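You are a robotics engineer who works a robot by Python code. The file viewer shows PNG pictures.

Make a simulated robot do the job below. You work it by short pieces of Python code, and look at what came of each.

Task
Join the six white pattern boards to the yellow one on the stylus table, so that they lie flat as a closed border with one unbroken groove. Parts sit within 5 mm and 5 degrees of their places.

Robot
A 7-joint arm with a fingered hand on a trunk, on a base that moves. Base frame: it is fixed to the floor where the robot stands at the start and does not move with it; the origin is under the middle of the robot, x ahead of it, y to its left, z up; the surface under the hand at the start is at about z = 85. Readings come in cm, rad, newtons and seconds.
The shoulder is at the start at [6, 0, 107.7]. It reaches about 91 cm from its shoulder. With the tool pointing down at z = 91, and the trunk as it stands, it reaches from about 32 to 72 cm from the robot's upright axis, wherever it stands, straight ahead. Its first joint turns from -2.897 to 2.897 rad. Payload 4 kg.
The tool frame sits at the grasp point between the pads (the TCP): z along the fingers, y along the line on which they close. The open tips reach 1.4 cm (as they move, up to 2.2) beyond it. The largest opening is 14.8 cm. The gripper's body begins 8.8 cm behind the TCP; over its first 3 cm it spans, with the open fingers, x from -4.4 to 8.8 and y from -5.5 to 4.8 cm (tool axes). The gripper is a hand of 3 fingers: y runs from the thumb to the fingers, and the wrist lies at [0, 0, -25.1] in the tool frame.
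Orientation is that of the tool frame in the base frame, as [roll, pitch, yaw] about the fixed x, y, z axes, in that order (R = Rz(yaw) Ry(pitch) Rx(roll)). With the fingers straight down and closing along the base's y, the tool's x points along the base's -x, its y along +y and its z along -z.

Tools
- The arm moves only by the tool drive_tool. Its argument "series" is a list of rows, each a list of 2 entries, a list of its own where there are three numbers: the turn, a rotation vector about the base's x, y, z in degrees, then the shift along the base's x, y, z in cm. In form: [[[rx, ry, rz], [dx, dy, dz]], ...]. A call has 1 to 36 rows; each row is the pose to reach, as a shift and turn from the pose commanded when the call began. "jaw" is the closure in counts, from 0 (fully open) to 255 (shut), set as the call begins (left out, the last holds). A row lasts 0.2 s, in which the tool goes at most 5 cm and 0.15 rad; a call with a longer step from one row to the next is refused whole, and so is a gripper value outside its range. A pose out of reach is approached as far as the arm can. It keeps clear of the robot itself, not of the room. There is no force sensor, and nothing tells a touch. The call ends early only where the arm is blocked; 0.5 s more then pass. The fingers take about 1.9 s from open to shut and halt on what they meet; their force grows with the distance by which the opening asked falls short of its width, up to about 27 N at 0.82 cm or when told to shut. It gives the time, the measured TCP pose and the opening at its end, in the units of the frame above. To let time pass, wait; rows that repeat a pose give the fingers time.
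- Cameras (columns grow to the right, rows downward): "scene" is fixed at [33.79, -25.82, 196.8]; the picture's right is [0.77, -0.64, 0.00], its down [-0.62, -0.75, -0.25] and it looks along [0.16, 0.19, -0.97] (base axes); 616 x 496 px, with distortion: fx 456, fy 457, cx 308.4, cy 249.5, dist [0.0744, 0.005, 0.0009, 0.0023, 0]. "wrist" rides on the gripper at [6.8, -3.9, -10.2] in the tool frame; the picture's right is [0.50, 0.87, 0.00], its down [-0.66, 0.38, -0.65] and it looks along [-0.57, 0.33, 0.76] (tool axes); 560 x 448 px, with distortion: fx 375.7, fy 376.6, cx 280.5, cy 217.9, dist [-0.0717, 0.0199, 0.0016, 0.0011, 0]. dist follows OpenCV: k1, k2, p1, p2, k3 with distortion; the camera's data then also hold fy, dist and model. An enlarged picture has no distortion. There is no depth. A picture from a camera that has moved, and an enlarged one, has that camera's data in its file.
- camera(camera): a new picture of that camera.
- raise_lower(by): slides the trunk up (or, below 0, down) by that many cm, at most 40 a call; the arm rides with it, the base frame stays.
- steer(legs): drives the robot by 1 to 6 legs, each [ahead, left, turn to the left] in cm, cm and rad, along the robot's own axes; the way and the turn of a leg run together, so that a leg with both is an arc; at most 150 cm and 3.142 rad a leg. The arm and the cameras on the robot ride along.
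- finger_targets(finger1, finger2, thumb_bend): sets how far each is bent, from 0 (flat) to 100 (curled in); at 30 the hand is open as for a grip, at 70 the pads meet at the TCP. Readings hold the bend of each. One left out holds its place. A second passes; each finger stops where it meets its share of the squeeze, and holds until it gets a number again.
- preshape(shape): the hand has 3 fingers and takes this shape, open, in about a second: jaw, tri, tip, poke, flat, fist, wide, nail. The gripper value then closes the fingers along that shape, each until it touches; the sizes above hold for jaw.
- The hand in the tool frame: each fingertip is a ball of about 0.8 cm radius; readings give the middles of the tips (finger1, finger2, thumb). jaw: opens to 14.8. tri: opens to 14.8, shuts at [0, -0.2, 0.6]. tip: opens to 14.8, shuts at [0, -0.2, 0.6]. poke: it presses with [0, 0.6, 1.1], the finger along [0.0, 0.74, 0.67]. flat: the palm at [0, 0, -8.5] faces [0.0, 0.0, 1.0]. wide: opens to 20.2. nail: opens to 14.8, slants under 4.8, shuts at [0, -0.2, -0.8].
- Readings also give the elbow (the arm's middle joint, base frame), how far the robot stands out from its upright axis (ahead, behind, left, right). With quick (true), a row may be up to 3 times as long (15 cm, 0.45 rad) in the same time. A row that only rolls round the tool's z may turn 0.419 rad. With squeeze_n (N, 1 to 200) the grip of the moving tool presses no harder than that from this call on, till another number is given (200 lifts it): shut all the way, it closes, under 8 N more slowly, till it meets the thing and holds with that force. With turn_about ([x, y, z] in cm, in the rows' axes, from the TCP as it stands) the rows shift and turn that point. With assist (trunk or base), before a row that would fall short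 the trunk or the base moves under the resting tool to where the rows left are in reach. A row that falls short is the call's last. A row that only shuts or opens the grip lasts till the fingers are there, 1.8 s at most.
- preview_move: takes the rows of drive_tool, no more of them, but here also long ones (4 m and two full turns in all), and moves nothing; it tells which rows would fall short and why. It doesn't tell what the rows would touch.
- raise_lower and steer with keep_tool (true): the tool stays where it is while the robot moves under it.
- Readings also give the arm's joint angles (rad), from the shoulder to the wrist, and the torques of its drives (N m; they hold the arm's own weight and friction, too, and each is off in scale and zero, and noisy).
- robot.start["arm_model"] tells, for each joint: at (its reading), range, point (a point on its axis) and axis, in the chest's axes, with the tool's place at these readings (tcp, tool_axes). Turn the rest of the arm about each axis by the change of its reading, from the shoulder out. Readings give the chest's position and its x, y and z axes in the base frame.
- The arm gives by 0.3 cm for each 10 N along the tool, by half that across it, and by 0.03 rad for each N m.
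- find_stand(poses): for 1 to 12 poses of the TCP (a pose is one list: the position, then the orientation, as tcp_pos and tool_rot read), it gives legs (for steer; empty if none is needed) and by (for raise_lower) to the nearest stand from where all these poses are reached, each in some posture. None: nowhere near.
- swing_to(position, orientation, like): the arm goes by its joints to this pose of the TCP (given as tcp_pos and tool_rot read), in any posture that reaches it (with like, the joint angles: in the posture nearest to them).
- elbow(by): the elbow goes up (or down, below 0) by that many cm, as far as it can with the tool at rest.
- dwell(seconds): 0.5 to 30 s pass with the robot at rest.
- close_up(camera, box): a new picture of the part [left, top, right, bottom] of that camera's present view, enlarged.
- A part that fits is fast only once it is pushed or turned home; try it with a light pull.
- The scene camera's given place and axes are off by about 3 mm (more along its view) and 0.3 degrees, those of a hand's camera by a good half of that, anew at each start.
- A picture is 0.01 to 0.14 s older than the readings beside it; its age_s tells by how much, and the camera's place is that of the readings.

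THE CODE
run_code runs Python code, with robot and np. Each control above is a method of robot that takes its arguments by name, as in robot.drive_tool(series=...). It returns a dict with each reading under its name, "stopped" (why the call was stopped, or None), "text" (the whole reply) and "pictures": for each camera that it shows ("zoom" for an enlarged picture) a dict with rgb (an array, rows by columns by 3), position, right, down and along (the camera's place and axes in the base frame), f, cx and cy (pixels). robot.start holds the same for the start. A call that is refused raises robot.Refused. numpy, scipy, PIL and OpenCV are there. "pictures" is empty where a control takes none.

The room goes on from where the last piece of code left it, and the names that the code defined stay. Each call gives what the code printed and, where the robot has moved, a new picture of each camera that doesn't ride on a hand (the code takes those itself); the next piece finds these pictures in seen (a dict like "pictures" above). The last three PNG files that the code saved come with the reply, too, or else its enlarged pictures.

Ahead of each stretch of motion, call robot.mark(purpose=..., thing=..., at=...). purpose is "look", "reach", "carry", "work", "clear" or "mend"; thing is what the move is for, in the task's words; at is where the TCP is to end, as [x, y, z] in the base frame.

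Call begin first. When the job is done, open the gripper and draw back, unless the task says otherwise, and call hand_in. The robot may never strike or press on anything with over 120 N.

Request:
begin()

```text
The code runs in /workdir/runs/start0.
clock: 0.0
tcp_pos: [24.16, -23.54, 114.44]
tool_rot: [-3.14, 0.0, -3.141]
opening: 14.76
shape: jaw
bend: [30.0, 30.0, 30.0]
fingertips: [[7.09, 4.09, 0.68], [-7.09, 4.17, 0.63], [0.0, -8.2, 0.64]]
joint angles: [0.295, -0.225, -0.511, 1.932, -0.112, 1.408, -2.347]
joint torques: [0.37, -3.53, 0.83, -6.68, -0.01, 0.07, -0.01]
elbow: [1.3, -0.44, 141.31]
trunk travel left (down, up): [-51.2, 7.8]
robot x, y, heading: [0.02, -0.12, -0.004]
stands out: [32.4, 28.5, 32.6, 32.6]
chest position: [-0.07, 0.11, 107.7]
chest axes: [[1.0, 0.0, 0.0], [0.0, 1.0, 0.0], [0.0, 0.0, 1.0]]
at 0 s; pictures: scene
```

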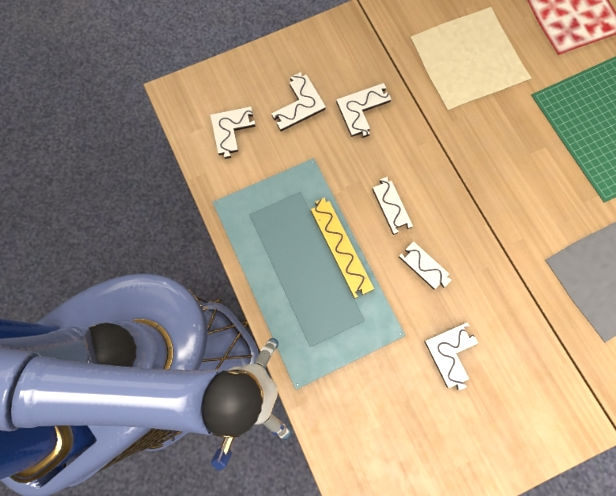

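```python
print(robot.start.keys())
print({k:v for k,v in robot.start.items() if k not in('pictures',)})
p=robot.start['pictures']['scene']
print({k:v for k,v in p.items() if k!='rgb'})
from PIL import Image
r=robot.close_up(camera='scene',box=[190,40,500,410])
z=r['pictures']['zoom']
print({k:v for k,v in z.items() if k!='rgb'}, z['rgb'].shape)
```

```text
dict_keys(['stopped', 'text', 'clock', 'tcp_pos', 'tool_rot', 'opening', 'shape', 'bend', 'fingertips', 'joint angles', 'joint torques', 'elbow', 'trunk travel left (down, up)', 'robot x, y, heading', 'stands out', 'chest position', 'chest axes', 'pictures', 'arm_model'])
{'stopped': None, 'text': 'clock: 0.0\ntcp_pos: [24.16, -23.54, 114.44]\ntool_rot: [-3.14, 0.0, -3.141]\nopening: 14.76\nshape: jaw\nbend: [30.0, 30.0, 30.0]\nfingertips: [[7.09, 4.09, 0.68], [-7.09, 4.17, 0.63], [0.0, -8.2, 0.64]]\njoint angles: [0.295, -0.225, -0.511, 1.932, -0.112, 1.408, -2.347]\njoint torques: [0.37, -3.53, 0.83, -6.68, -0.01, 0.07, -0.01]\nelbow: [1.3, -0.44, 141.31]\ntrunk travel left (down, up): [-51.2, 7.8]\nrobot x, y, heading: [0.02, -0.12, -0.004]\nstands out: [32.4, 28.5, 32.6, 32.6]\nchest position: [-0.07, 0.11, 107.7]\nchest axes: [[1.0, 0.0, 0.0], [0.0, 1.0, 0.0], [0.0, 0.0, 1.0]]', 'clock': 0.0, 'tcp_pos': [24.16, -23.54, 114.44], 'tool_rot': [-3.14, 0.0, -3.141], 'opening': 14.76, 'shape': 'jaw', 'bend': [30.0, 30.0, 30.0], 'fingertips': [[7.09, 4.09, 0.68], [-7.09, 4.17, 0.63], [0.0, -8.2, 0.64]], 'joint angles': [0.295, -0.225, -0.511, 1.932, -0.112, 1.408, -2.347], 'joint torques': [0.37, -3.53, 0.83, -6.68, -0.01, 0.07, -0.01], 'elbow': [1.3, -0.44, 141.31], 'trunk travel left (down, up)': [-51.2, 7.8], 'robot x, y, heading': [0.02, -0.12, -0.004], 'stands out': [32.4, 28.5, 32.6, 32.6], 'chest position': [-0.07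, 0.11, 107.7], 'chest axes': [[1.0, 0.0, 0.0], [0.0, 1.0, 0.0], [0.0, 0.0, 1.0]], 'arm_model': {'at': [0.29409, -0.22515, -0.51103, 1.93138, -0.11083, 1.40848, -2.34712], 'range': [[-2.86234, 2.86234], [-1.46608, 2.05949], [-2.56563, 2.56563], [0.03491, 2.56563], [-2.86234, 2.86234], [-2.00713, 2.00713], [-3.00197, 3.00197]], 'point': [[6.0, 0.0, -16.17], [6.0, 0.0, 0.02], [3.85, 0.65, 9.86], [1.26, -0.43, 33.54], [8.69, -8.29, 35.45], [24.17, -23.49, 31.89], [24.17, -23.49, 24.89]], 'axis': [[0.0, 0.0, -1.0], [0.2899, 0.957, 0.0], [-0.2137, 0.0647, 0.9748], [0.7091, 0.6966, 0.1092], [0.7041, -0.6914, -0.1616], [0.7007, 0.7135, 0.0], [0.0, 0.0, -1.0]], 'slides': [False, False, False, False, False, False, False], 'tcp': [24.17, -23.49, 6.83], 'tool_axes': [[-1.0, 0.0, 0.0], [0.0, 1.0, 0.0], [0.0, 0.0, -1.0]]}}
{'position': array([ 33.79, -25.82, 196.8 ]), 'right': array([ 0.7717, -0.636 ,  0.    ]), 'down': array([-0.6158, -0.7471, -0.2504]), 'along': array([ 0.1593,  0.1932, -0.9681]), 'f': 456.0, 'cx': 308.4, 'cy': 249.5, 'fy': 457.0, 'dist': array([0.0744, 0.005 , 0.0009, 0.0023, 0.    ]), 'model': 'radial', 'age_s': 0.044}
{'position': array([ 33.79, -25.82, 196.8 ]), 'right': array([ 0.7717, -0.636 ,  0.    ]), 'down': array([-0.6158, -0.7471, -0.2504]), 'along': array([ 0.1593,  0.1932, -0.9681]), 'f': 626.3, 'cx': 259.5, 'cy': 282.8, 'age_s': 0.044} (500, 616, 3)
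at 0 s; pictures: 002_zoom.png
```

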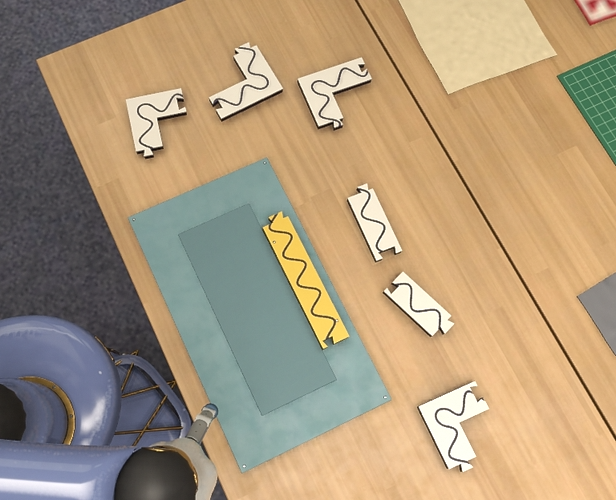

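```python
import cv2, os
from PIL import Image
def zoom(cx,cy,w=102,cam='scene'):
    h=w*496/616
    r=robot.close_up(camera=cam,box=[cx-w/2,cy-h/2,cx+w/2,cy+h/2])
    return r['pictures']['zoom']
Z={}
for n,(cx,cy) in dict(A=(232,131),B=(298,102),C=(363,110),D=(392,205),E=(426,265),F=(452,356),Y1=(328,220),Y2=(355,275)).items():
    Z[n]=zoom(cx,cy)
    print(n,{k:v for k,v in Z[n].items() if k in('f','cx','cy')},Z[n]['rgb'].shape)
def mosaic(ims,cols):
    h=max(i.shape[0] for i in ims);w=max(i.shape[1] for i in ims)
    rows=(len(ims)+cols-1)//cols
    M=np.zeros((h*rows,w*cols,3),np.uint8)
    for k,i in enumerate(ims):
        M[(k//cols)*h:(k//cols)*h+i.shape[0],(k%cols)*w:(k%cols)*w+i.shape[1]]=i
    return M
Image.fromarray(mosaic([Z[n]['rgb'] for n in 'ABCF'],2)).save('m1.png')
Image.fromarray(mosaic([Z[n]['rgb'] for n in ['D','E','Y1','Y2']],2)).save('m2.png')
```

```text
A {'f': 2771.8, 'cx': 770.0, 'cy': 963.5} (500, 616, 3)
B {'f': 2767.5, 'cx': 371.2, 'cy': 1135.4} (500, 616, 3)
C {'f': 2774.0, 'cx': -20.7, 'cy': 1088.9} (500, 616, 3)
D {'f': 2780.5, 'cx': -197.9, 'cy': 520.2} (500, 616, 3)
E {'f': 2792.4, 'cx': -404.8, 'cy': 156.1} (500, 616, 3)
F {'f': 2805.8, 'cx': -561.3, 'cy': -394.5} (500, 616, 3)
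Y1 {'f': 2759.0, 'cx': 190.0, 'cy': 427.8} (500, 616, 3)
Y2 {'f': 2767.5, 'cx': 26.7, 'cy': 96.2} (500, 616, 3)
at 0 s; pictures: m1.png, m2.png
```

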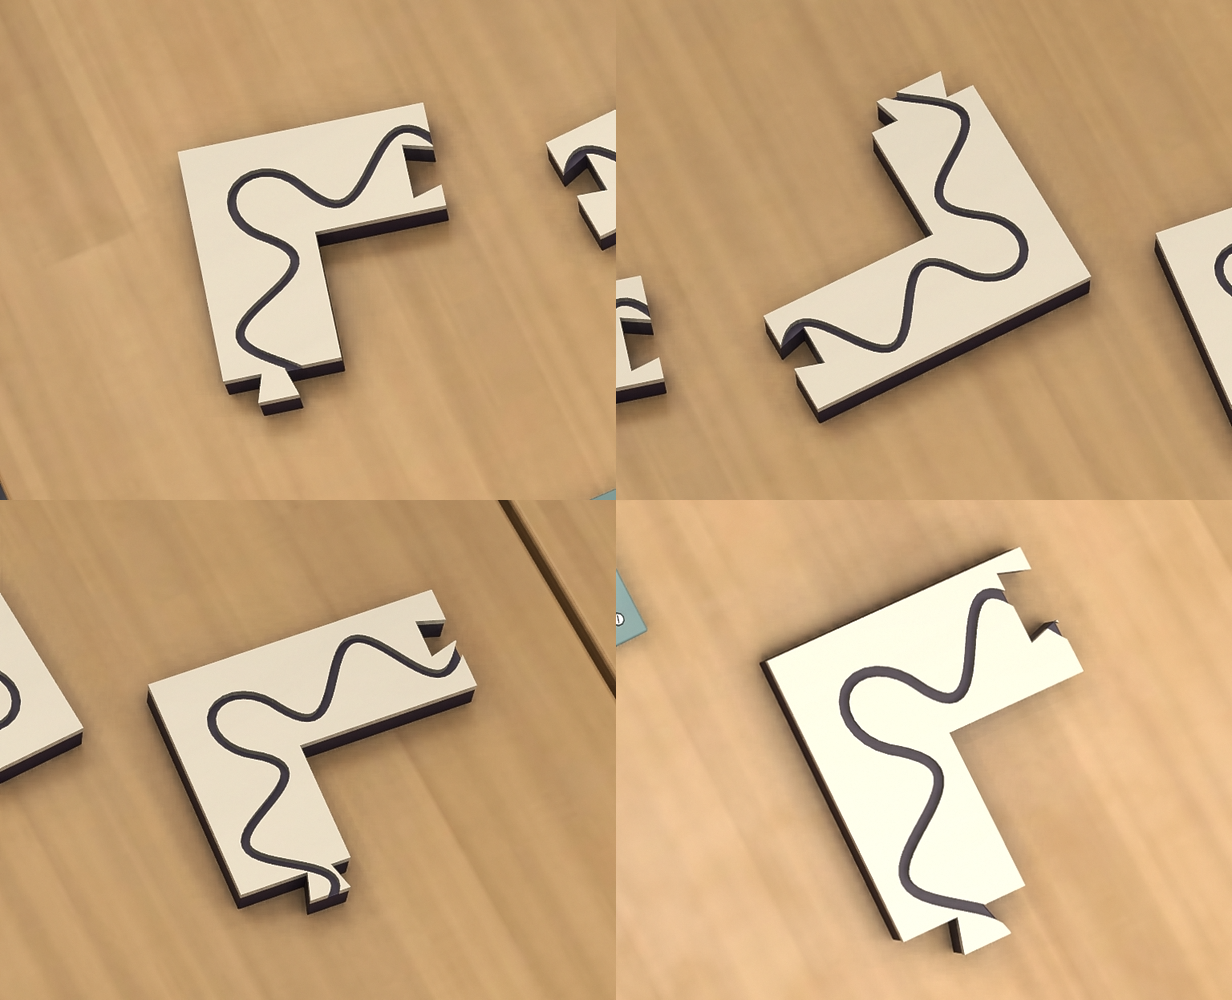

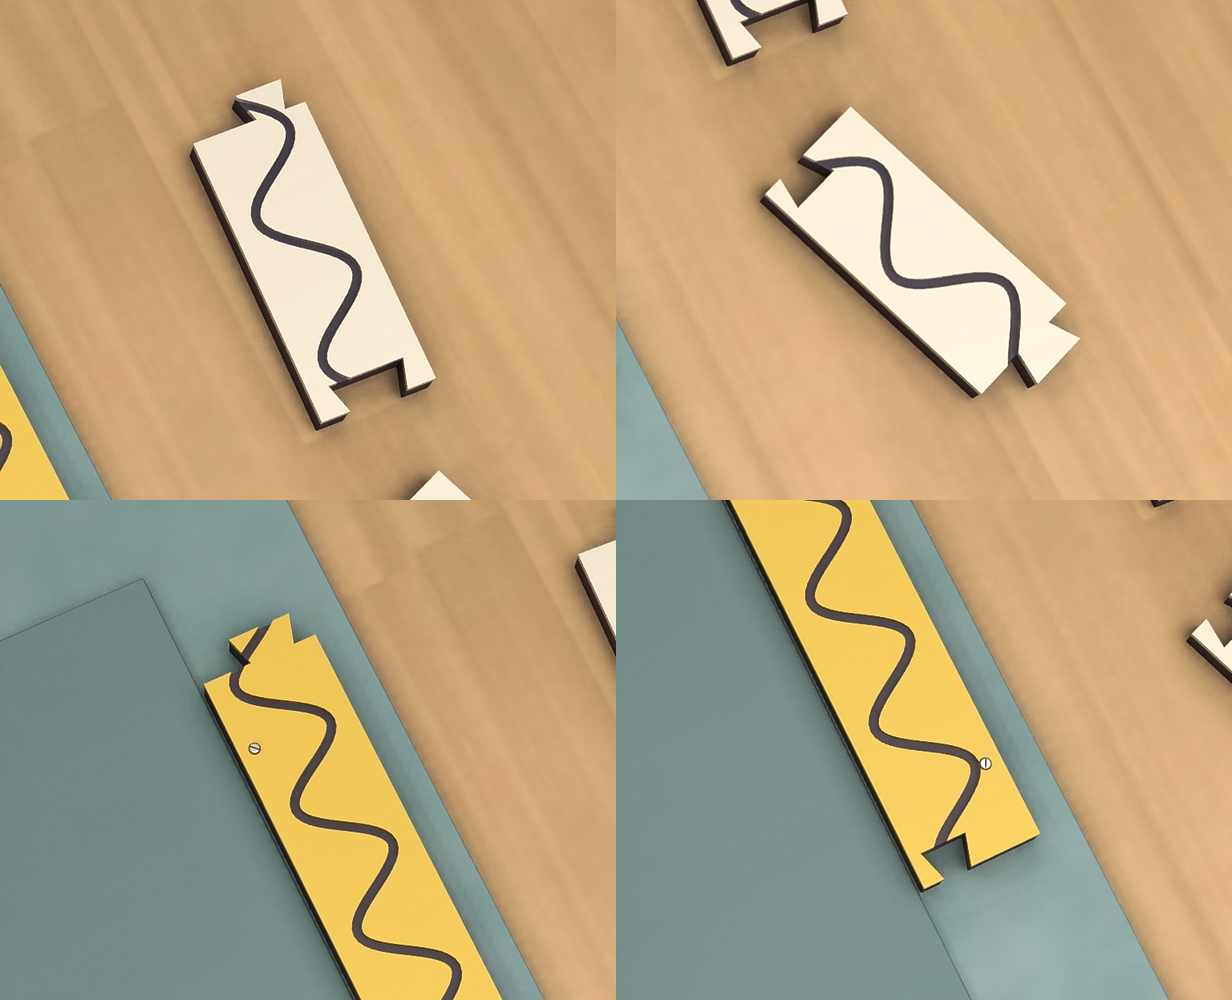

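```python
def axes(p):
    R=np.array([p['right'],p['down'],p['along']],float)
    u,s,vt=np.linalg.svd(R); return u@vt
def proj(p,P):
    P=np.asarray(P,float)
    c=(P-p['position'])@axes(p).T
    x=c[...,0]/c[...,2];y=c[...,1]/c[...,2]
    if 'dist' in p and p['dist'] is not None:
        k1,k2,p1,p2,k3=p['dist'];r2=x*x+y*y
        d=1+k1*r2+k2*r2*r2+k3*r2**3
        x,y=x*d+2*p1*x*y+p2*(r2+2*x*x),y*d+p1*(r2+2*y*y)+2*p2*x*y
    return np.stack([x*p['f']+p['cx'],y*p.get('fy',p['f'])+p['cy']],-1)
def ray(p,uv):
    uv=np.asarray(uv,float)
    if 'dist' in p and p['dist'] is not None:
        K=np.array([[p['f'],0,p['cx']],[0,p.get('fy',p['f']),p['cy']],[0,0,1]])
        xy=cv2.undistortPoints(uv.reshape(-1,1,2),K,np.asarray(p['dist'],float)).reshape(uv.shape)
    else:
        xy=(uv-[p['cx'],p['cy']])/p['f']
    d=np.concatenate([xy,np.ones(xy.shape[:-1]+(1,))],-1)@axes(p)
    return d
def back(p,uv,z):
    d=ray(p,uv); t=(z-p['position'][2])/d[...,2]
    return p['position']+d*t[...,None]
def rect(p,x0,x1,y0,y1,z,s=40):
    # image: up = +x, left = +y
    xs=x1-(np.arange(int((x1-x0)*s))+.5)/s; ys=y1-(np.arange(int((y1-y0)*s))+.5)/s
    X,Y=np.meshgrid(xs,ys,indexing='ij')
    uv=proj(p,np.stack([X,Y,np.full_like(X,z)],-1)).astype(np.float32)
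    return cv2.remap(p['rgb'],uv[...,0],uv[...,1],cv2.INTER_CUBIC)
S=robot.start['pictures']['scene']
for n,c in dict(A=(232,131),B=(298,102),C=(363,110),D=(392,205),E=(426,265),F=(452,356),Y1=(328,220),Y2=(355,275),m1=(215,201),m2=(314,159),m3=(403,335),m4=(298,389),t1=(145,84),t2=(320,495)).items(): print(n,back(S,c,86).round(1))
acc=np.zeros((50*14,100*14,3),np.uint8)
im=rect(S,25,80,-50,50,86,14)
for n in Z:
    r=rect(Z[n],25,80,-50,50,86,14); m=cv2.erode((r.sum(2)>0).astype(np.uint8),np.ones((5,5)))>0
    im[m]=r[m]
Image.fromarray(im).save('top.png')
```

```text
A [57.  34.5 86. ]
B [76.1 30.  86. ]
C [88.1 16.9 86. ]
D [76.  -8.3 86. ]
E [ 71.9 -25.2  86. ]
F [ 61.6 -44.8  86. ]
Y1 [60.8 -0.9 86. ]
Y2 [ 56.8 -16.   86. ]
m1 [41.6 21.5 86. ]
m2 [68.8 14.4 86. ]
m3 [ 56.  -34.2  86. ]
m4 [ 29.  -27.8  86. ]
t1 [47.2 60.4 86. ]
t2 [ 19.1 -47.5  86. ]
at 0 s; pictures: top.png
```

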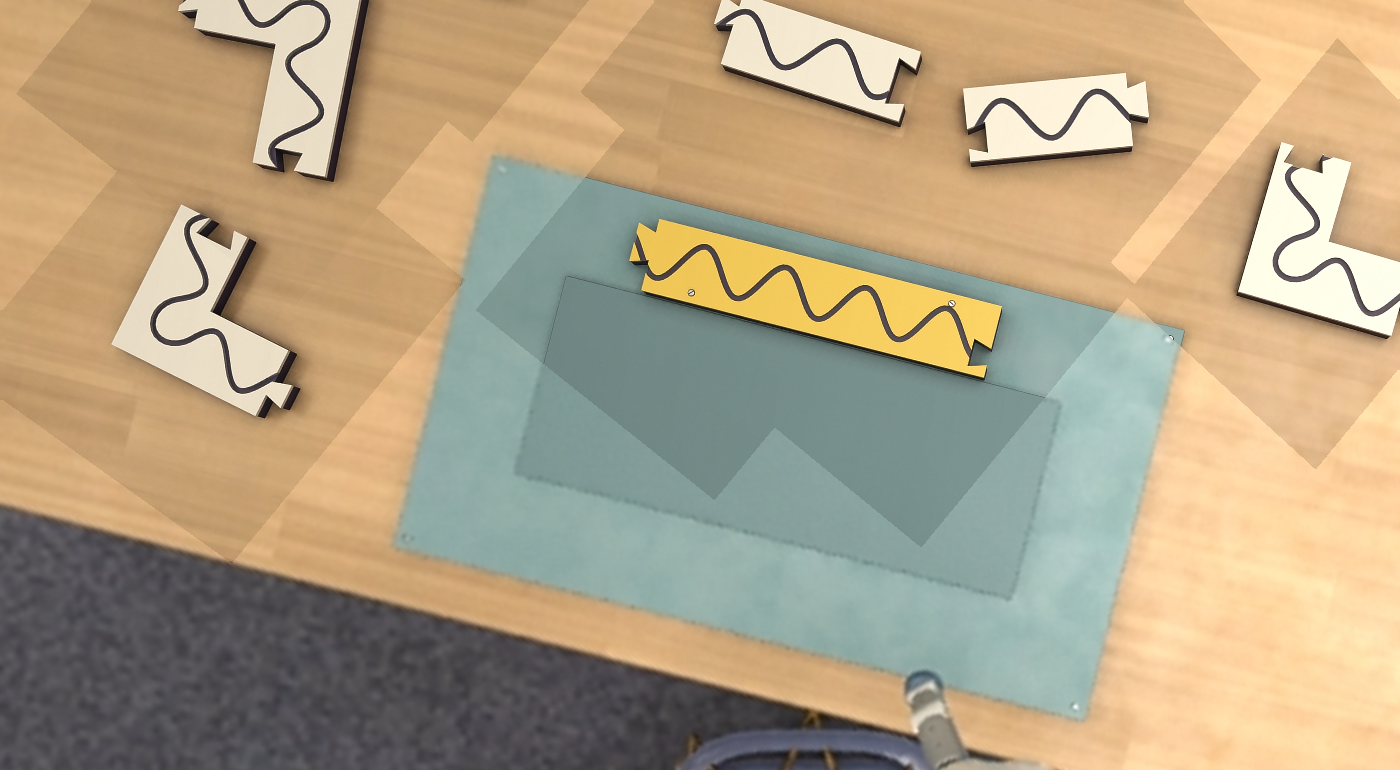

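```python
from scipy.ndimage import map_coordinates
Z['Y']=zoom(342,247,135)
px=dict(
A=[(178,152),(423,103),(435,149),(402,145),(414,197),(441,185),(446,207),(316,233),(342,358),(288,369),(300,396),(259,403),(262,374),(224,382)],
B=[(1090,276),(819,410),(795,369),(826,362),(804,328),(782,346),(765,316),(929,234),(873,134),(898,120),(878,102),(940,71),(947,97),(973,85)],
C=[(148,686),(431,590),(445,621),(415,623),(435,655),(456,640),(475,686),(301,746),(350,857),(331,864),(350,887),(310,902),(308,872),(240,895)],
F=[(767,662),(1020,547),(1031,569),(997,573),(1031,641),(1057,620),(1082,670),(949,732),(1025,885),(986,904),(1011,932),(965,953),(957,917),(903,941)],
D=[(194,145),(256,120),(236,97),(280,80),(285,108),(305,102),(436,377),(406,390),(403,358),(329,386),(349,410),(319,423)],
E=[(850,107),(1065,303),(1050,321),(1080,339),(1036,385),(1016,354),(980,393),(765,193),(780,179),(798,207),(833,170),(804,155)],
)
off=dict(A=(0,0),B=(616,0),C=(0,500),F=(616,500),D=(0,0),E=(616,0))
def edgepts(p,P,Q,z,feat,half=0.22,trim=0.15,step=0.04):
    P=np.array(P);Q=np.array(Q);L=np.linalg.norm(Q-P);d=(Q-P)/L;n=np.array([d[1],-d[0]])
    ts=np.arange(trim,L-trim,step); ss=np.linspace(-half,half,45)
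    G=P+ts[:,None,None]*d+ss[None,:,None]*n
    uv=proj(p,np.concatenate([G,np.full(G.shape[:2]+(1,),z)],-1))
    V=map_coordinates(feat,[uv[...,1],uv[...,0]],order=1)
    return ts,ss,V,d,n
def area(P): 
    P=np.array(P);return 0.5*np.sum(P[:,0]*np.roll(P[:,1],-1)-P[:,1]*np.roll(P[:,0],-1))
def featw(rgb):
    return rgb[...,2].astype(float)
def featy(rgb):
    return rgb[...,0].astype(float)
def fitline(pts):
    w=np.ones(len(pts),bool)
    for it in range(6):
        c=pts[w].mean(0);u,s,vt=np.linalg.svd(pts[w]-c);n=vt[1];r=(pts-c)@n
        sg=max(1.48*np.median(abs(r-np.median(r))),0.004);w=abs(r-np.median(r))<2.5*sg
    return c,vt[0]
def refine(p,P,z,feat,half=0.2):
    P=np.array(P,float); 
    lines=[]
    sg=1 if area(P)>0 else -1
    for i in range(len(P)):
        a,b=P[i],P[(i+1)%len(P)]
        ts,ss,V,d,n=edgepts(p,a,b,z,feat,half)
        if sg<0: V=V[:,::-1]; n=-n
        inside=np.percentile(V[:,:8].mean(1),80)
        pts=[]
        for t,v in zip(ts,V):
            if v[:8].mean()<inside-15: continue
            ins=v[:8].mean()
            # first fall to 35 grey levels or half the step
            g=-np.gradient(v); k0=np.argmax(v<ins-25)
            if k0==0: continue
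            lo,hi=max(k0-3,1),min(k0+6,len(v)-1)
            k=lo+np.argmax(g[lo:hi]); kk=np.arange(max(k-3,0),min(k+4,len(v)));w=np.clip(g[kk],0,None)**2
            s=(ss[kk]*w).sum()/w.sum()
            pts.append(a+t*d+s*n)
        if len(pts)<6: lines.append((a,d));continue
        lines.append(fitline(np.array(pts)))
    out=[]
    for i in range(len(P)):
        (c1,d1),(c2,d2)=lines[i-1],lines[i]
        t=np.linalg.solve(np.array([d1,-d2]).T,c2-c1);out.append(c1+t[0]*d1)
    return np.array(out)
ZT=86.2
poly={}
for n in px:
    P=back(Z[n],np.array(px[n])-off[n],ZT)[:,:2]
    for it in range(2): P=refine(Z[n],P,ZT,featw(Z[n]['rgb']))
    poly[n]=P
y1=back(Z['Y1'],np.array([(205,685),(229,673),(249,663),(229,639),(289,614),(294,644),(316,634)])-(0,500),ZT)[:,:2]
y2=back(Z['Y2'],np.array([(1039,833),(971,866),(965,833),(921,853),(943,879),(925,888)])-(616,500),ZT)[:,:2]
P=np.vstack([y1[[0,2,3,4,5,6]],y2])
for it in range(2): P=refine(Z['Y'],P,ZT,featy(Z['Y']['rgb']))
poly['Y']=P
ims=[]
for n in poly:
    im=cv2.resize(Z[n]['rgb'],None,fx=1,fy=1).copy()
    uv=proj(Z[n],np.c_[poly[n],np.full(len(poly[n]),ZT)])
    cv2.polylines(im,[(uv*16).astype(np.int32)],True,(255,0,0),1,cv2.LINE_AA,4);ims.append(im)
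    print(n,area(poly[n]).round(1));print(poly[n].round(2).tolist());print(np.linalg.norm(np.roll(poly[n],-1,0)-poly[n],axis=1).round(2))
Image.fromarray(mosaic(ims,3)).save('m1.png')
```

```text
A -90.1
[[55.38, 41.94], [65.34, 36.93], [64.33, 34.9], [63.31, 35.86], [62.09, 33.42], [63.47, 33.18], [62.99, 32.23], [57.72, 34.88], [54.94, 29.3], [52.7, 30.44], [52.45, 29.05], [50.82, 29.87], [51.78, 30.89], [50.25, 31.66]]
[11.15  2.27  1.4   2.74  1.4   1.06  5.9   6.23  2.51  1.41  1.82  1.4
  1.71 11.49]
B -105.7
[[80.92, 24.05], [67.32, 26.7], [67.76, 28.93], [68.99, 28.27], [69.38, 30.23], [67.98, 30.1], [68.33, 31.86], [76.79, 30.21], [77.93, 36.03], [79.26, 35.77], [79.12, 37.16], [82.39, 36.53], [81.74, 35.29], [83.07, 35.03]]
[13.86  2.27  1.4   2.    1.4   1.79  8.62  5.93  1.36  1.4   3.33  1.4
  1.35 11.18]
C -103.6
[[84.56, 23.88], [97.66, 19.4], [97.12, 17.83], [95.99, 18.64], [95.37, 16.82], [96.76, 16.77], [95.96, 14.43], [87.81, 17.22], [85.9, 11.62], [85.0, 11.92], [84.94, 10.53], [83.13, 11.15], [83.94, 12.29], [80.95, 13.31]]
[13.84  1.66  1.39  1.92  1.39  2.47  8.61  5.91  0.94  1.39  1.92  1.4
  3.16 11.17]
F -88.6
[[59.14, -38.42], [69.79, -41.49], [69.52, -42.41], [68.36, -41.66], [67.55, -44.45], [68.93, -44.42], [68.34, -46.5], [62.7, -44.87], [60.98, -50.79], [58.95, -50.21], [59.48, -51.74], [57.42, -51.15], [58.17, -49.98], [55.97, -49.34]]
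[11.09  0.95  1.38  2.9   1.38  2.16  5.87  6.17  2.1   1.62  2.14  1.38
  2.29 11.38]
D -67.7
[[75.37, -1.53], [78.15, -2.42], [78.39, -1.1], [80.23, -1.69], [79.44, -2.84], [80.34, -3.13], [76.24, -15.8], [75.0, -15.4], [75.79, -14.25], [72.55, -13.21], [72.51, -14.6], [71.28, -14.2]]
[ 2.92  1.35  1.93  1.4   0.95 13.32  1.3   1.4   3.4   1.39  1.3  13.31]
E -61.2
[[73.6, -18.8], [74.72, -30.42], [73.62, -30.52], [74.15, -31.81], [71.55, -32.06], [71.81, -30.7], [69.53, -30.92], [68.41, -19.31], [69.31, -19.22], [69.04, -20.59], [71.55, -20.34], [70.61, -19.09]]
[11.66  1.1   1.39  2.61  1.39  2.3  11.66  0.9   1.39  2.53  1.56  3.  ]
Y -133.9
[[59.21, 4.16], [61.38, 3.59], [61.29, 5.01], [64.07, 4.3], [63.33, 3.11], [64.31, 2.86], [58.09, -21.57], [55.05, -20.8], [55.77, -19.59], [53.83, -19.11], [53.88, -20.49], [52.99, -20.28]]
[ 2.25  1.42  2.87  1.41  1.02 25.21  3.14  1.41  2.    1.38  0.92 25.22]
at 0 s; pictures: m1.png
```

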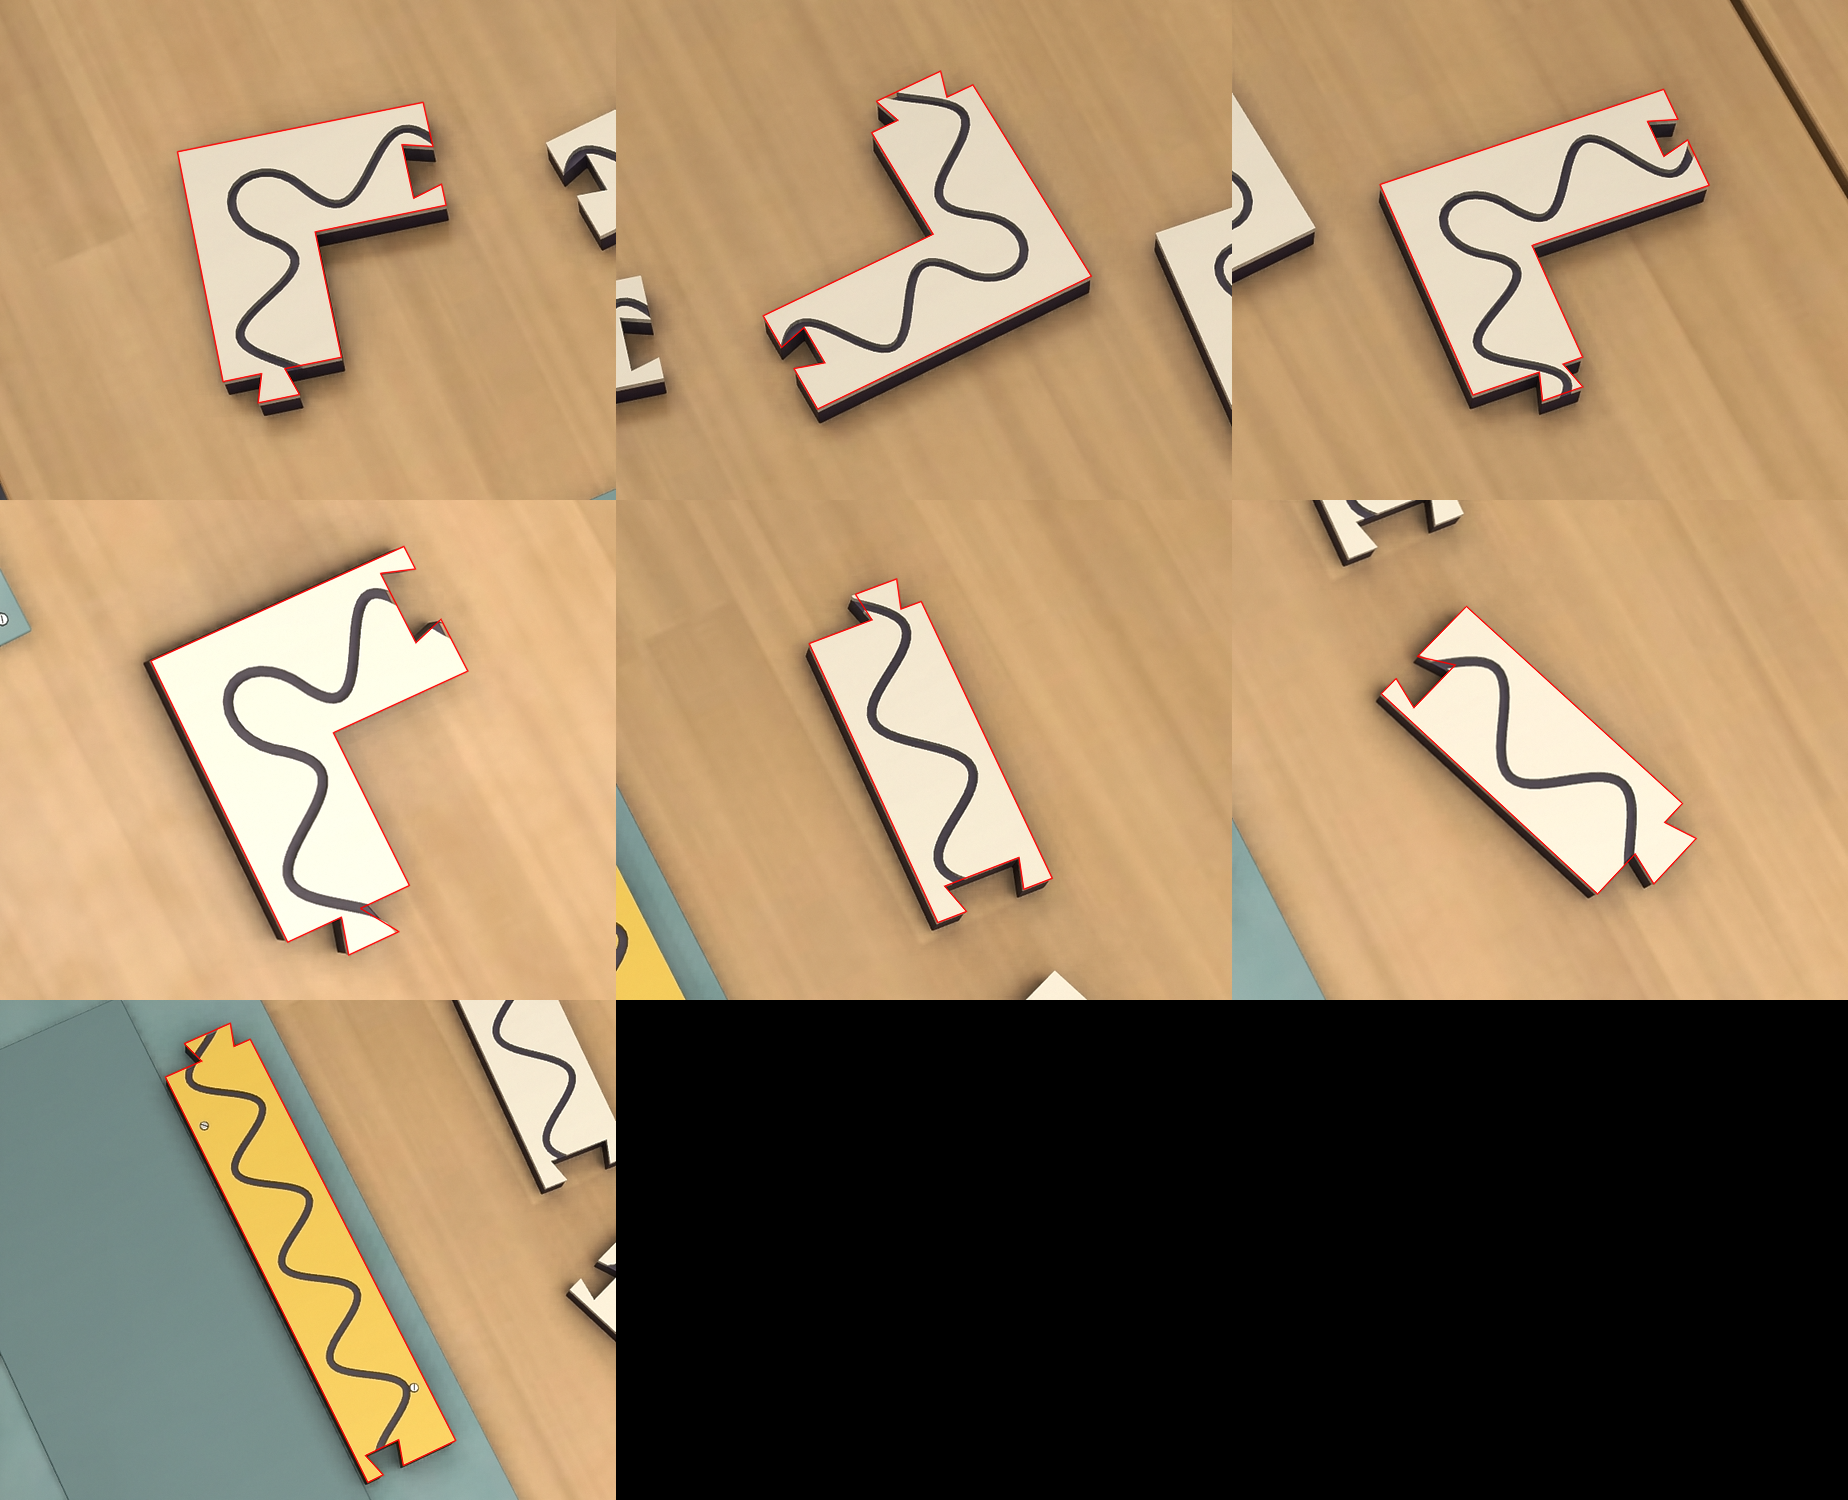

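```python
r=robot.camera(camera='wrist');W0=r['pictures']['wrist'];print(r['text'])
print({k:v for k,v in W0.items() if k!='rgb'})
Image.fromarray(W0['rgb']).save('w.png')
z=zoom(150,370,300);Image.fromarray(z['rgb']).resize((1232,1000),Image.LANCZOS).save('front.png')
for nm,P in dict(C=[84.5,16.5,87],F=[60,-45,87],D=[76,-8.7,87]).items():
    r=robot.find_stand(poses=[[P,[-3.1416,0,-3.1416]]] if False else [P+[-3.1416,0,-3.1416]])
    print(nm,r['text'])
```

```text
taken
{'position': array([ 17.3 , -27.35, 124.77]), 'right': array([-5.015e-01,  8.651e-01,  3.000e-04]), 'down': array([0.6549, 0.3794, 0.6536]), 'along': array([ 0.5653,  0.328 , -0.7569]), 'f': 375.7, 'cx': 280.5, 'cy': 217.9, 'fy': 376.6, 'dist': array([-0.0717,  0.0199,  0.0016,  0.0011,  0.    ]), 'model': 'radial', 'age_s': 0.056}
C legs: [[37.5, 7.5, 0.0]]
by: -20.0
F legs: [[15.0, -22.5, 0.0]]
by: -20.0
D legs: [[22.5, -7.5, 0.0]]
by: -20.0
at 0 s; pictures: scene, w.png, front.png
```

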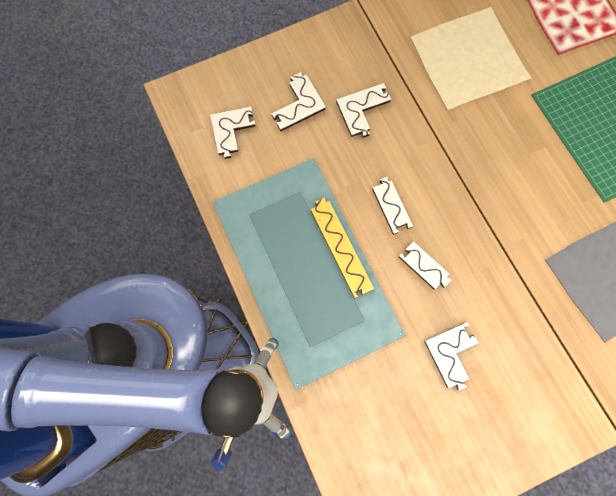

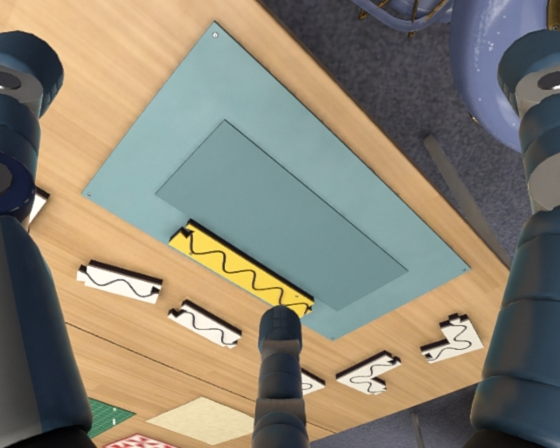

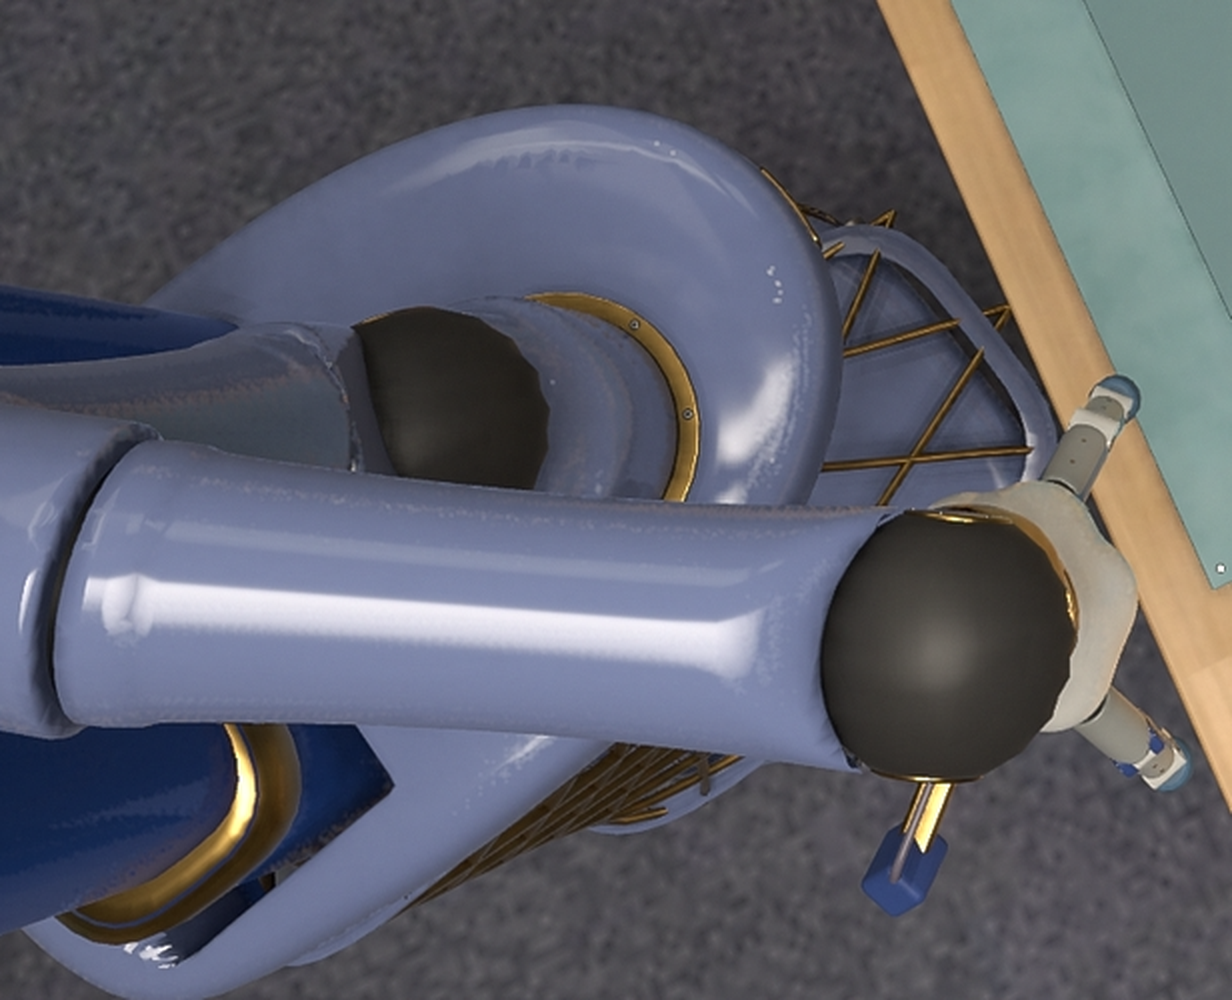

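```python
def wzoom(box):
    return robot.close_up(camera='wrist',box=box)['pictures']['zoom']
WZ={}
WZ['car']=wzoom([340,0,560,176])
WZ['Y']=wzoom([160,195,330,331])
WZ['DE']=wzoom([70,230,250,374])
WZ['AB']=wzoom([325,290,495,426])
Image.fromarray(mosaic([WZ[k]['rgb'] for k in WZ],2)).save('m1.png')
for k in WZ: print(k,WZ[k]['f'],WZ[k]['cx'],WZ[k]['cy'],WZ[k]['rgb'].shape)
for uv in [(205,330),(200,305),(185,287),(150,275),(120,278),(206,345),(203,365)]:
    print(uv,[back(S,uv,zz).round(1).tolist() for zz in (80,85,91.5)])
print('ring',[back(S,uv,91.5).round(1).tolist() for uv in[(170,345),(160,327),(140,320)]])
print('base',[back(S,uv,zz).round(1).tolist() for uv in[(252,355),(225,308)] for zz in (20,30)])
```

```text
car 890.4 -139.6 544.7 (445, 560, 3)
Y 1218.6 397.3 74.8 (445, 560, 3)
DE 1124.1 651.1 -35.6 (445, 560, 3)
AB 1170.4 -135.8 -224.6 (445, 560, 3)
(205, 330) [[19.6, -2.1, 80.0], [20.2, -3.1, 85.0], [21.0, -4.4, 91.5]]
(200, 305) [[22.3, 3.8, 80.0], [22.8, 2.6, 85.0], [23.5, 0.9, 91.5]]
(185, 287) [[22.1, 10.1, 80.0], [22.6, 8.5, 85.0], [23.3, 6.5, 91.5]]
(150, 275) [[17.0, 18.4, 80.0], [17.7, 16.5, 85.0], [18.7, 14.0, 91.5]]
(120, 278) [[10.7, 22.6, 80.0], [11.7, 20.5, 85.0], [13.0, 17.8, 91.5]]
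(206, 345) [[17.7, -5.2, 80.0], [18.3, -6.1, 85.0], [19.2, -7.2, 91.5]]
(203, 365) [[14.3, -8.6, 80.0], [15.1, -9.3, 85.0], [16.2, -10.3, 91.5]]
ring [[13.1, -2.1, 91.5], [13.6, 2.6, 91.5], [11.1, 6.8, 91.5]]
base [[20.5, -8.6, 20.0], [21.2, -9.6, 30.0], [23.2, 12.0, 20.0], [23.8, 9.9, 30.0]]
at 0 s; pictures: m1.png
```

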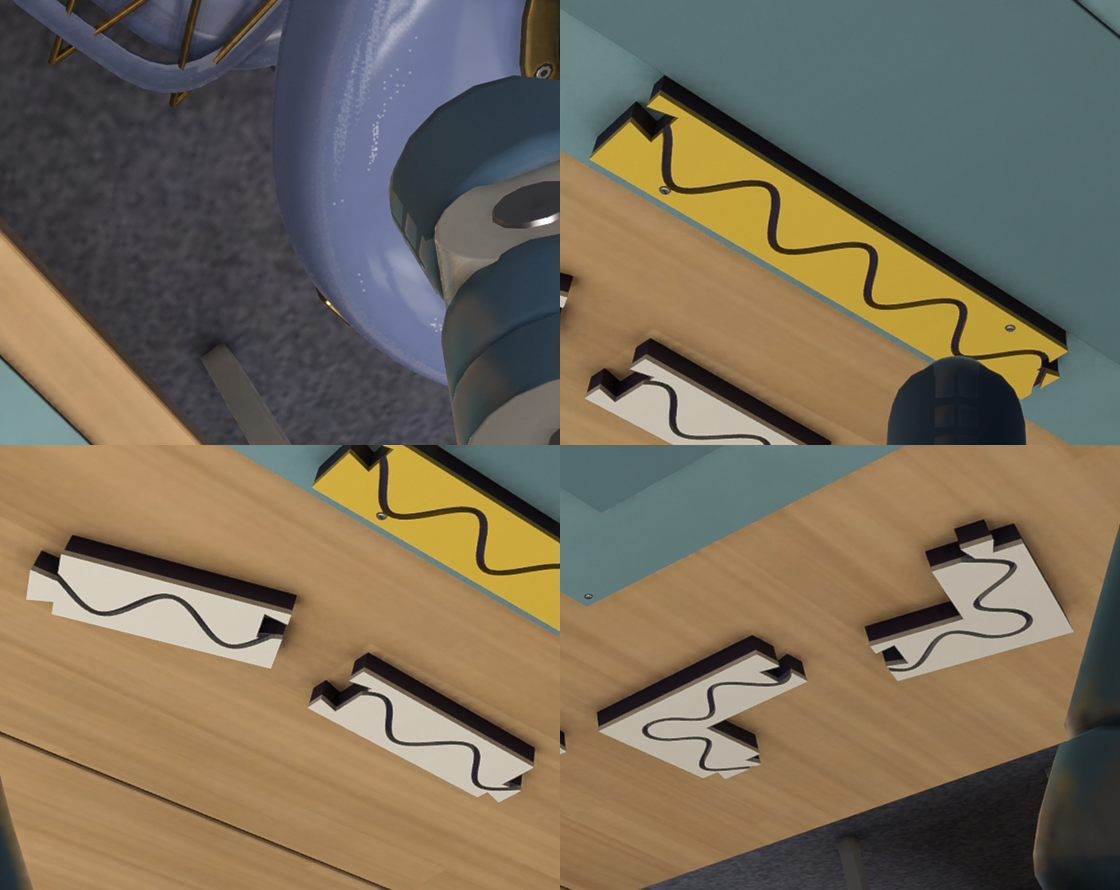

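```python
def tri(obs):
    A=np.zeros((3,3));b=np.zeros(3);L=[]
    for p,uv in obs:
        d=ray(p,uv);d/=np.linalg.norm(d);M=np.eye(3)-np.outer(d,d);A+=M;b+=M@p['position'];L.append((M,p['position']))
    X=np.linalg.solve(A,b);return X.round(2),[round(float(np.linalg.norm(M@(X-o))),2) for M,o in L]
def sp(n,i): return (Z[n],proj(Z[n],np.r_[poly[n][i],ZT]))
print('Y6',tri([sp('Y',6),(WZ['Y'],(589-560,158))]))
print('Y11',tri([sp('Y',11),(WZ['Y'],(657-560,90))]))
print('Y0',tri([sp('Y',0),(WZ['Y'],(1067-560,351))]))
print('E0',tri([sp('E',0),(WZ['DE'],(272,668-445))]))
print('E1',tri([sp('E',1),(WZ['DE'],(52,614-445))]))
print('D5',tri([sp('D',5),(WZ['DE'],(518,791-445))]))
print('A0',tri([sp('A',0),(WZ['AB'],(1073-560,631-445))]))
print('B0',tri([sp('B',0),(WZ['AB'],(603-560,733-445))]))
ZF=z
print('gold',tri([(ZF,(797/2,205/2)),(WZ['car'],(325,300))]))
for uv in[(635,325),(688,414)]: print('screw',tri([(ZF,np.array(uv)/2),(WZ['car'],(544,72))]))
# thickness
def thick(p,P,uvb):
    zs=np.linspace(P[2]-3,P[2],301);e=np.linalg.norm(proj(p,np.c_[np.tile(P[:2],(301,1)),zs])-uvb,axis=1);return P[2]-zs[e.argmin()],e.min()
print(thick(Z['A'],np.r_[poly['A'][6],ZT],(448,220)),thick(Z['B'],np.r_[poly['B'][1],ZT],(821-616,423)),thick(Z['C'],np.r_[poly['C'][6],ZT],(472,701-500)))
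z1=wzoom([160,210,230,266]);z2=wzoom([400,0,490,170]);z3=zoom(195,300,100)
Image.fromarray(mosaic([z1['rgb'],z2['rgb'],z3['rgb']],3)).save('m1.png')
```

```text
Y6 (array([ 58.04, -21.99,  86.63]), [0.41, 0.41])
Y11 (array([ 53.03, -20.75,  86.33]), [0.47, 0.47])
Y0 (array([59.28,  3.86, 86.46]), [0.26, 0.26])
E0 (array([ 73.67, -19.14,  86.11]), [0.34, 0.34])
E1 (array([ 74.65, -30.81,  86.33]), [0.4, 0.4])
D5 (array([80.48, -1.98, 85.05]), [0.98, 0.98])
A0 (array([55.47, 42.16, 85.81]), [0.03, 0.03])
B0 (array([80.95, 24.07, 86.15]), [0.01, 0.01])
gold (array([23.04,  6.06, 78.75]), [0.39, 0.39])
screw (array([10.16,  7.24, 76.43]), [0.19, 0.19])
screw (array([12.16, -2.14, 89.52]), [0.21, 0.21])
(np.float64(1.3100000000000023), np.float64(0.869943930746095)) (np.float64(1.2999999999999972), np.float64(2.1063158054506586)) (np.float64(1.2900000000000063), np.float64(0.27449037115613467))
at 0 s; pictures: m1.png
```

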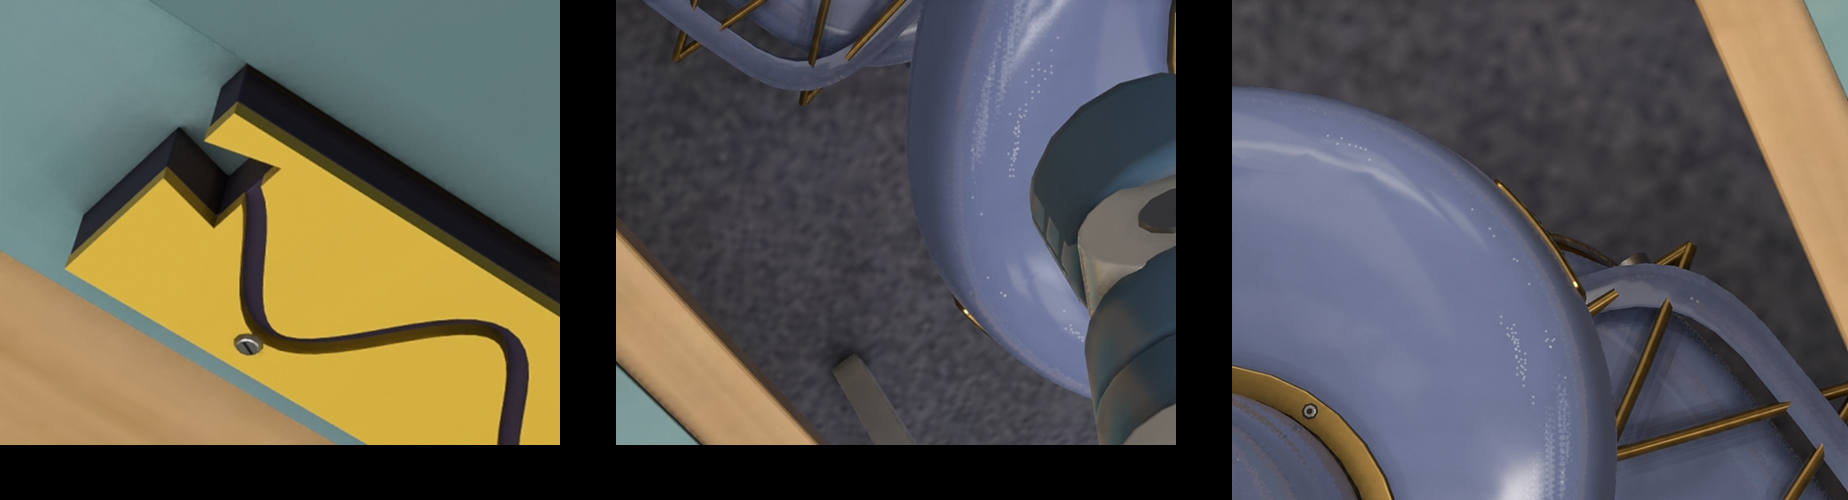

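```python
for uv in [(280,0),(275,80),(273,150),(280,220),(310,280),(360,335),(440,383)]:
    print('w',uv,[back(WZ['car'],uv,zz).round(1).tolist() for zz in (70,80,90,100)])
for uv in [(800,510),(835,430),(840,340),(820,245),(760,170),(670,120),(560,104),(450,122),(300,190),(160,292)]:
    print('s',uv,[back(ZF,np.array(uv)/2,zz).round(1).tolist() for zz in (70,80,90,100)])
print('strut',tri([(ZF,(1007/2,308/2)),(WZ['car'],(55,62))]),tri([(ZF,(892/2,213/2)),(WZ['car'],(177,103))]))
ring=np.array([(530,297),(570,293),(620,303),(665,335),(692,385),(699,440),(688,498)])/2
for zz in (86,88,90,92,94,96): print(zz,np.linalg.norm(back(ZF,ring,zz)[:,:2]-[6,0],axis=1).round(2))
z1=zoom(130,420,200);z2=wzoom([250,0,400,120]);z3=wzoom([400,120,520,280])
Image.fromarray(mosaic([z1['rgb'],z2['rgb'],z3['rgb']],3)).save('m1.png')
for uv in[(145,84),(200,222),(230,290),(320,495)]: print(back(S,uv,85).round(1))
```

```text
w (280, 0) [[13.9, -3.5, 70.0], [14.5, -7.9, 80.0], [15.1, -12.2, 90.0], [15.8, -16.6, 100.0]]
w (275, 80) [[16.8, -0.8, 70.0], [16.9, -5.6, 80.0], [17.0, -10.5, 90.0], [17.1, -15.3, 100.0]]
w (273, 150) [[19.5, 2.0, 70.0], [19.1, -3.4, 80.0], [18.7, -8.7, 90.0], [18.3, -14.1, 100.0]]
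w (280, 220) [[22.3, 5.5, 70.0], [21.4, -0.5, 80.0], [20.4, -6.5, 90.0], [19.5, -12.5, 100.0]]
w (310, 280) [[24.1, 10.2, 70.0], [22.8, 3.3, 80.0], [21.6, -3.5, 90.0], [20.4, -10.4, 100.0]]
w (360, 335) [[25.1, 16.2, 70.0], [23.7, 8.2, 80.0], [22.3, 0.3, 90.0], [20.8, -7.7, 100.0]]
w (440, 383) [[24.8, 24.1, 70.0], [23.4, 14.7, 80.0], [22.1, 5.3, 90.0], [20.7, -4.1, 100.0]]
s (800, 510) [[10.5, -7.3, 70.0], [12.4, -8.8, 80.0], [14.2, -10.2, 90.0], [16.0, -11.7, 100.0]]
s (835, 430) [[15.2, -4.7, 70.0], [16.7, -6.4, 80.0], [18.1, -8.0, 90.0], [19.6, -9.7, 100.0]]
s (840, 340) [[18.8, -0.3, 70.0], [20.0, -2.3, 80.0], [21.2, -4.3, 90.0], [22.4, -6.3, 100.0]]
s (820, 245) [[21.5, 5.5, 70.0], [22.5, 3.1, 80.0], [23.4, 0.6, 90.0], [24.4, -1.9, 100.0]]
s (760, 170) [[21.4, 12.1, 70.0], [22.3, 9.1, 80.0], [23.3, 6.1, 90.0], [24.3, 3.1, 100.0]]
s (670, 120) [[18.7, 18.7, 70.0], [19.9, 15.2, 80.0], [21.1, 11.7, 90.0], [22.3, 8.1, 100.0]]
s (560, 104) [[13.6, 24.3, 70.0], [15.2, 20.3, 80.0], [16.8, 16.4, 90.0], [18.4, 12.4, 100.0]]
s (450, 122) [[7.3, 27.9, 70.0], [9.3, 23.7, 80.0], [11.4, 19.4, 90.0], [13.5, 15.2, 100.0]]
s (300, 190) [[-3.0, 30.4, 70.0], [-0.1, 26.0, 80.0], [2.8, 21.5, 90.0], [5.7, 17.1, 100.0]]
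s (160, 292) [[-13.6, 30.5, 70.0], [-9.9, 26.1, 80.0], [-6.2, 21.6, 90.0], [-2.4, 17.2, 100.0]]
strut (array([26.58,  2.16, 20.28]), [0.29, 0.29]) (array([23.4 , 16.24, 19.37]), [0.06, 0.06])
86 [10.02  9.51  8.78  7.82  6.78  6.09  5.97]
88 [9.53 9.18 8.68 7.99 7.19 6.65 6.53]
90 [9.09 8.9  8.64 8.2  7.62 7.21 7.08]
92 [8.69 8.68 8.65 8.45 8.08 7.77 7.64]
94 [8.35 8.52 8.72 8.75 8.55 8.34 8.21]
96 [8.07 8.42 8.84 9.08 9.04 8.91 8.77]
Traceback (most recent call last):
  File "code8", line 8, in <module>
    z1=zoom(130,420,200);z2=wzoom([250,0,400,120]);z3=wzoom([400,120,520,280])
  File "code2", line 5, in zoom
    r=robot.close_up(camera=cam,box=[cx-w/2,cy-h/2,cx+w/2,cy+h/2])
Refused: 500.5194805194805 is not a number from 0 to 496
at 0 s; pictures: none, as the robot has not moved
```

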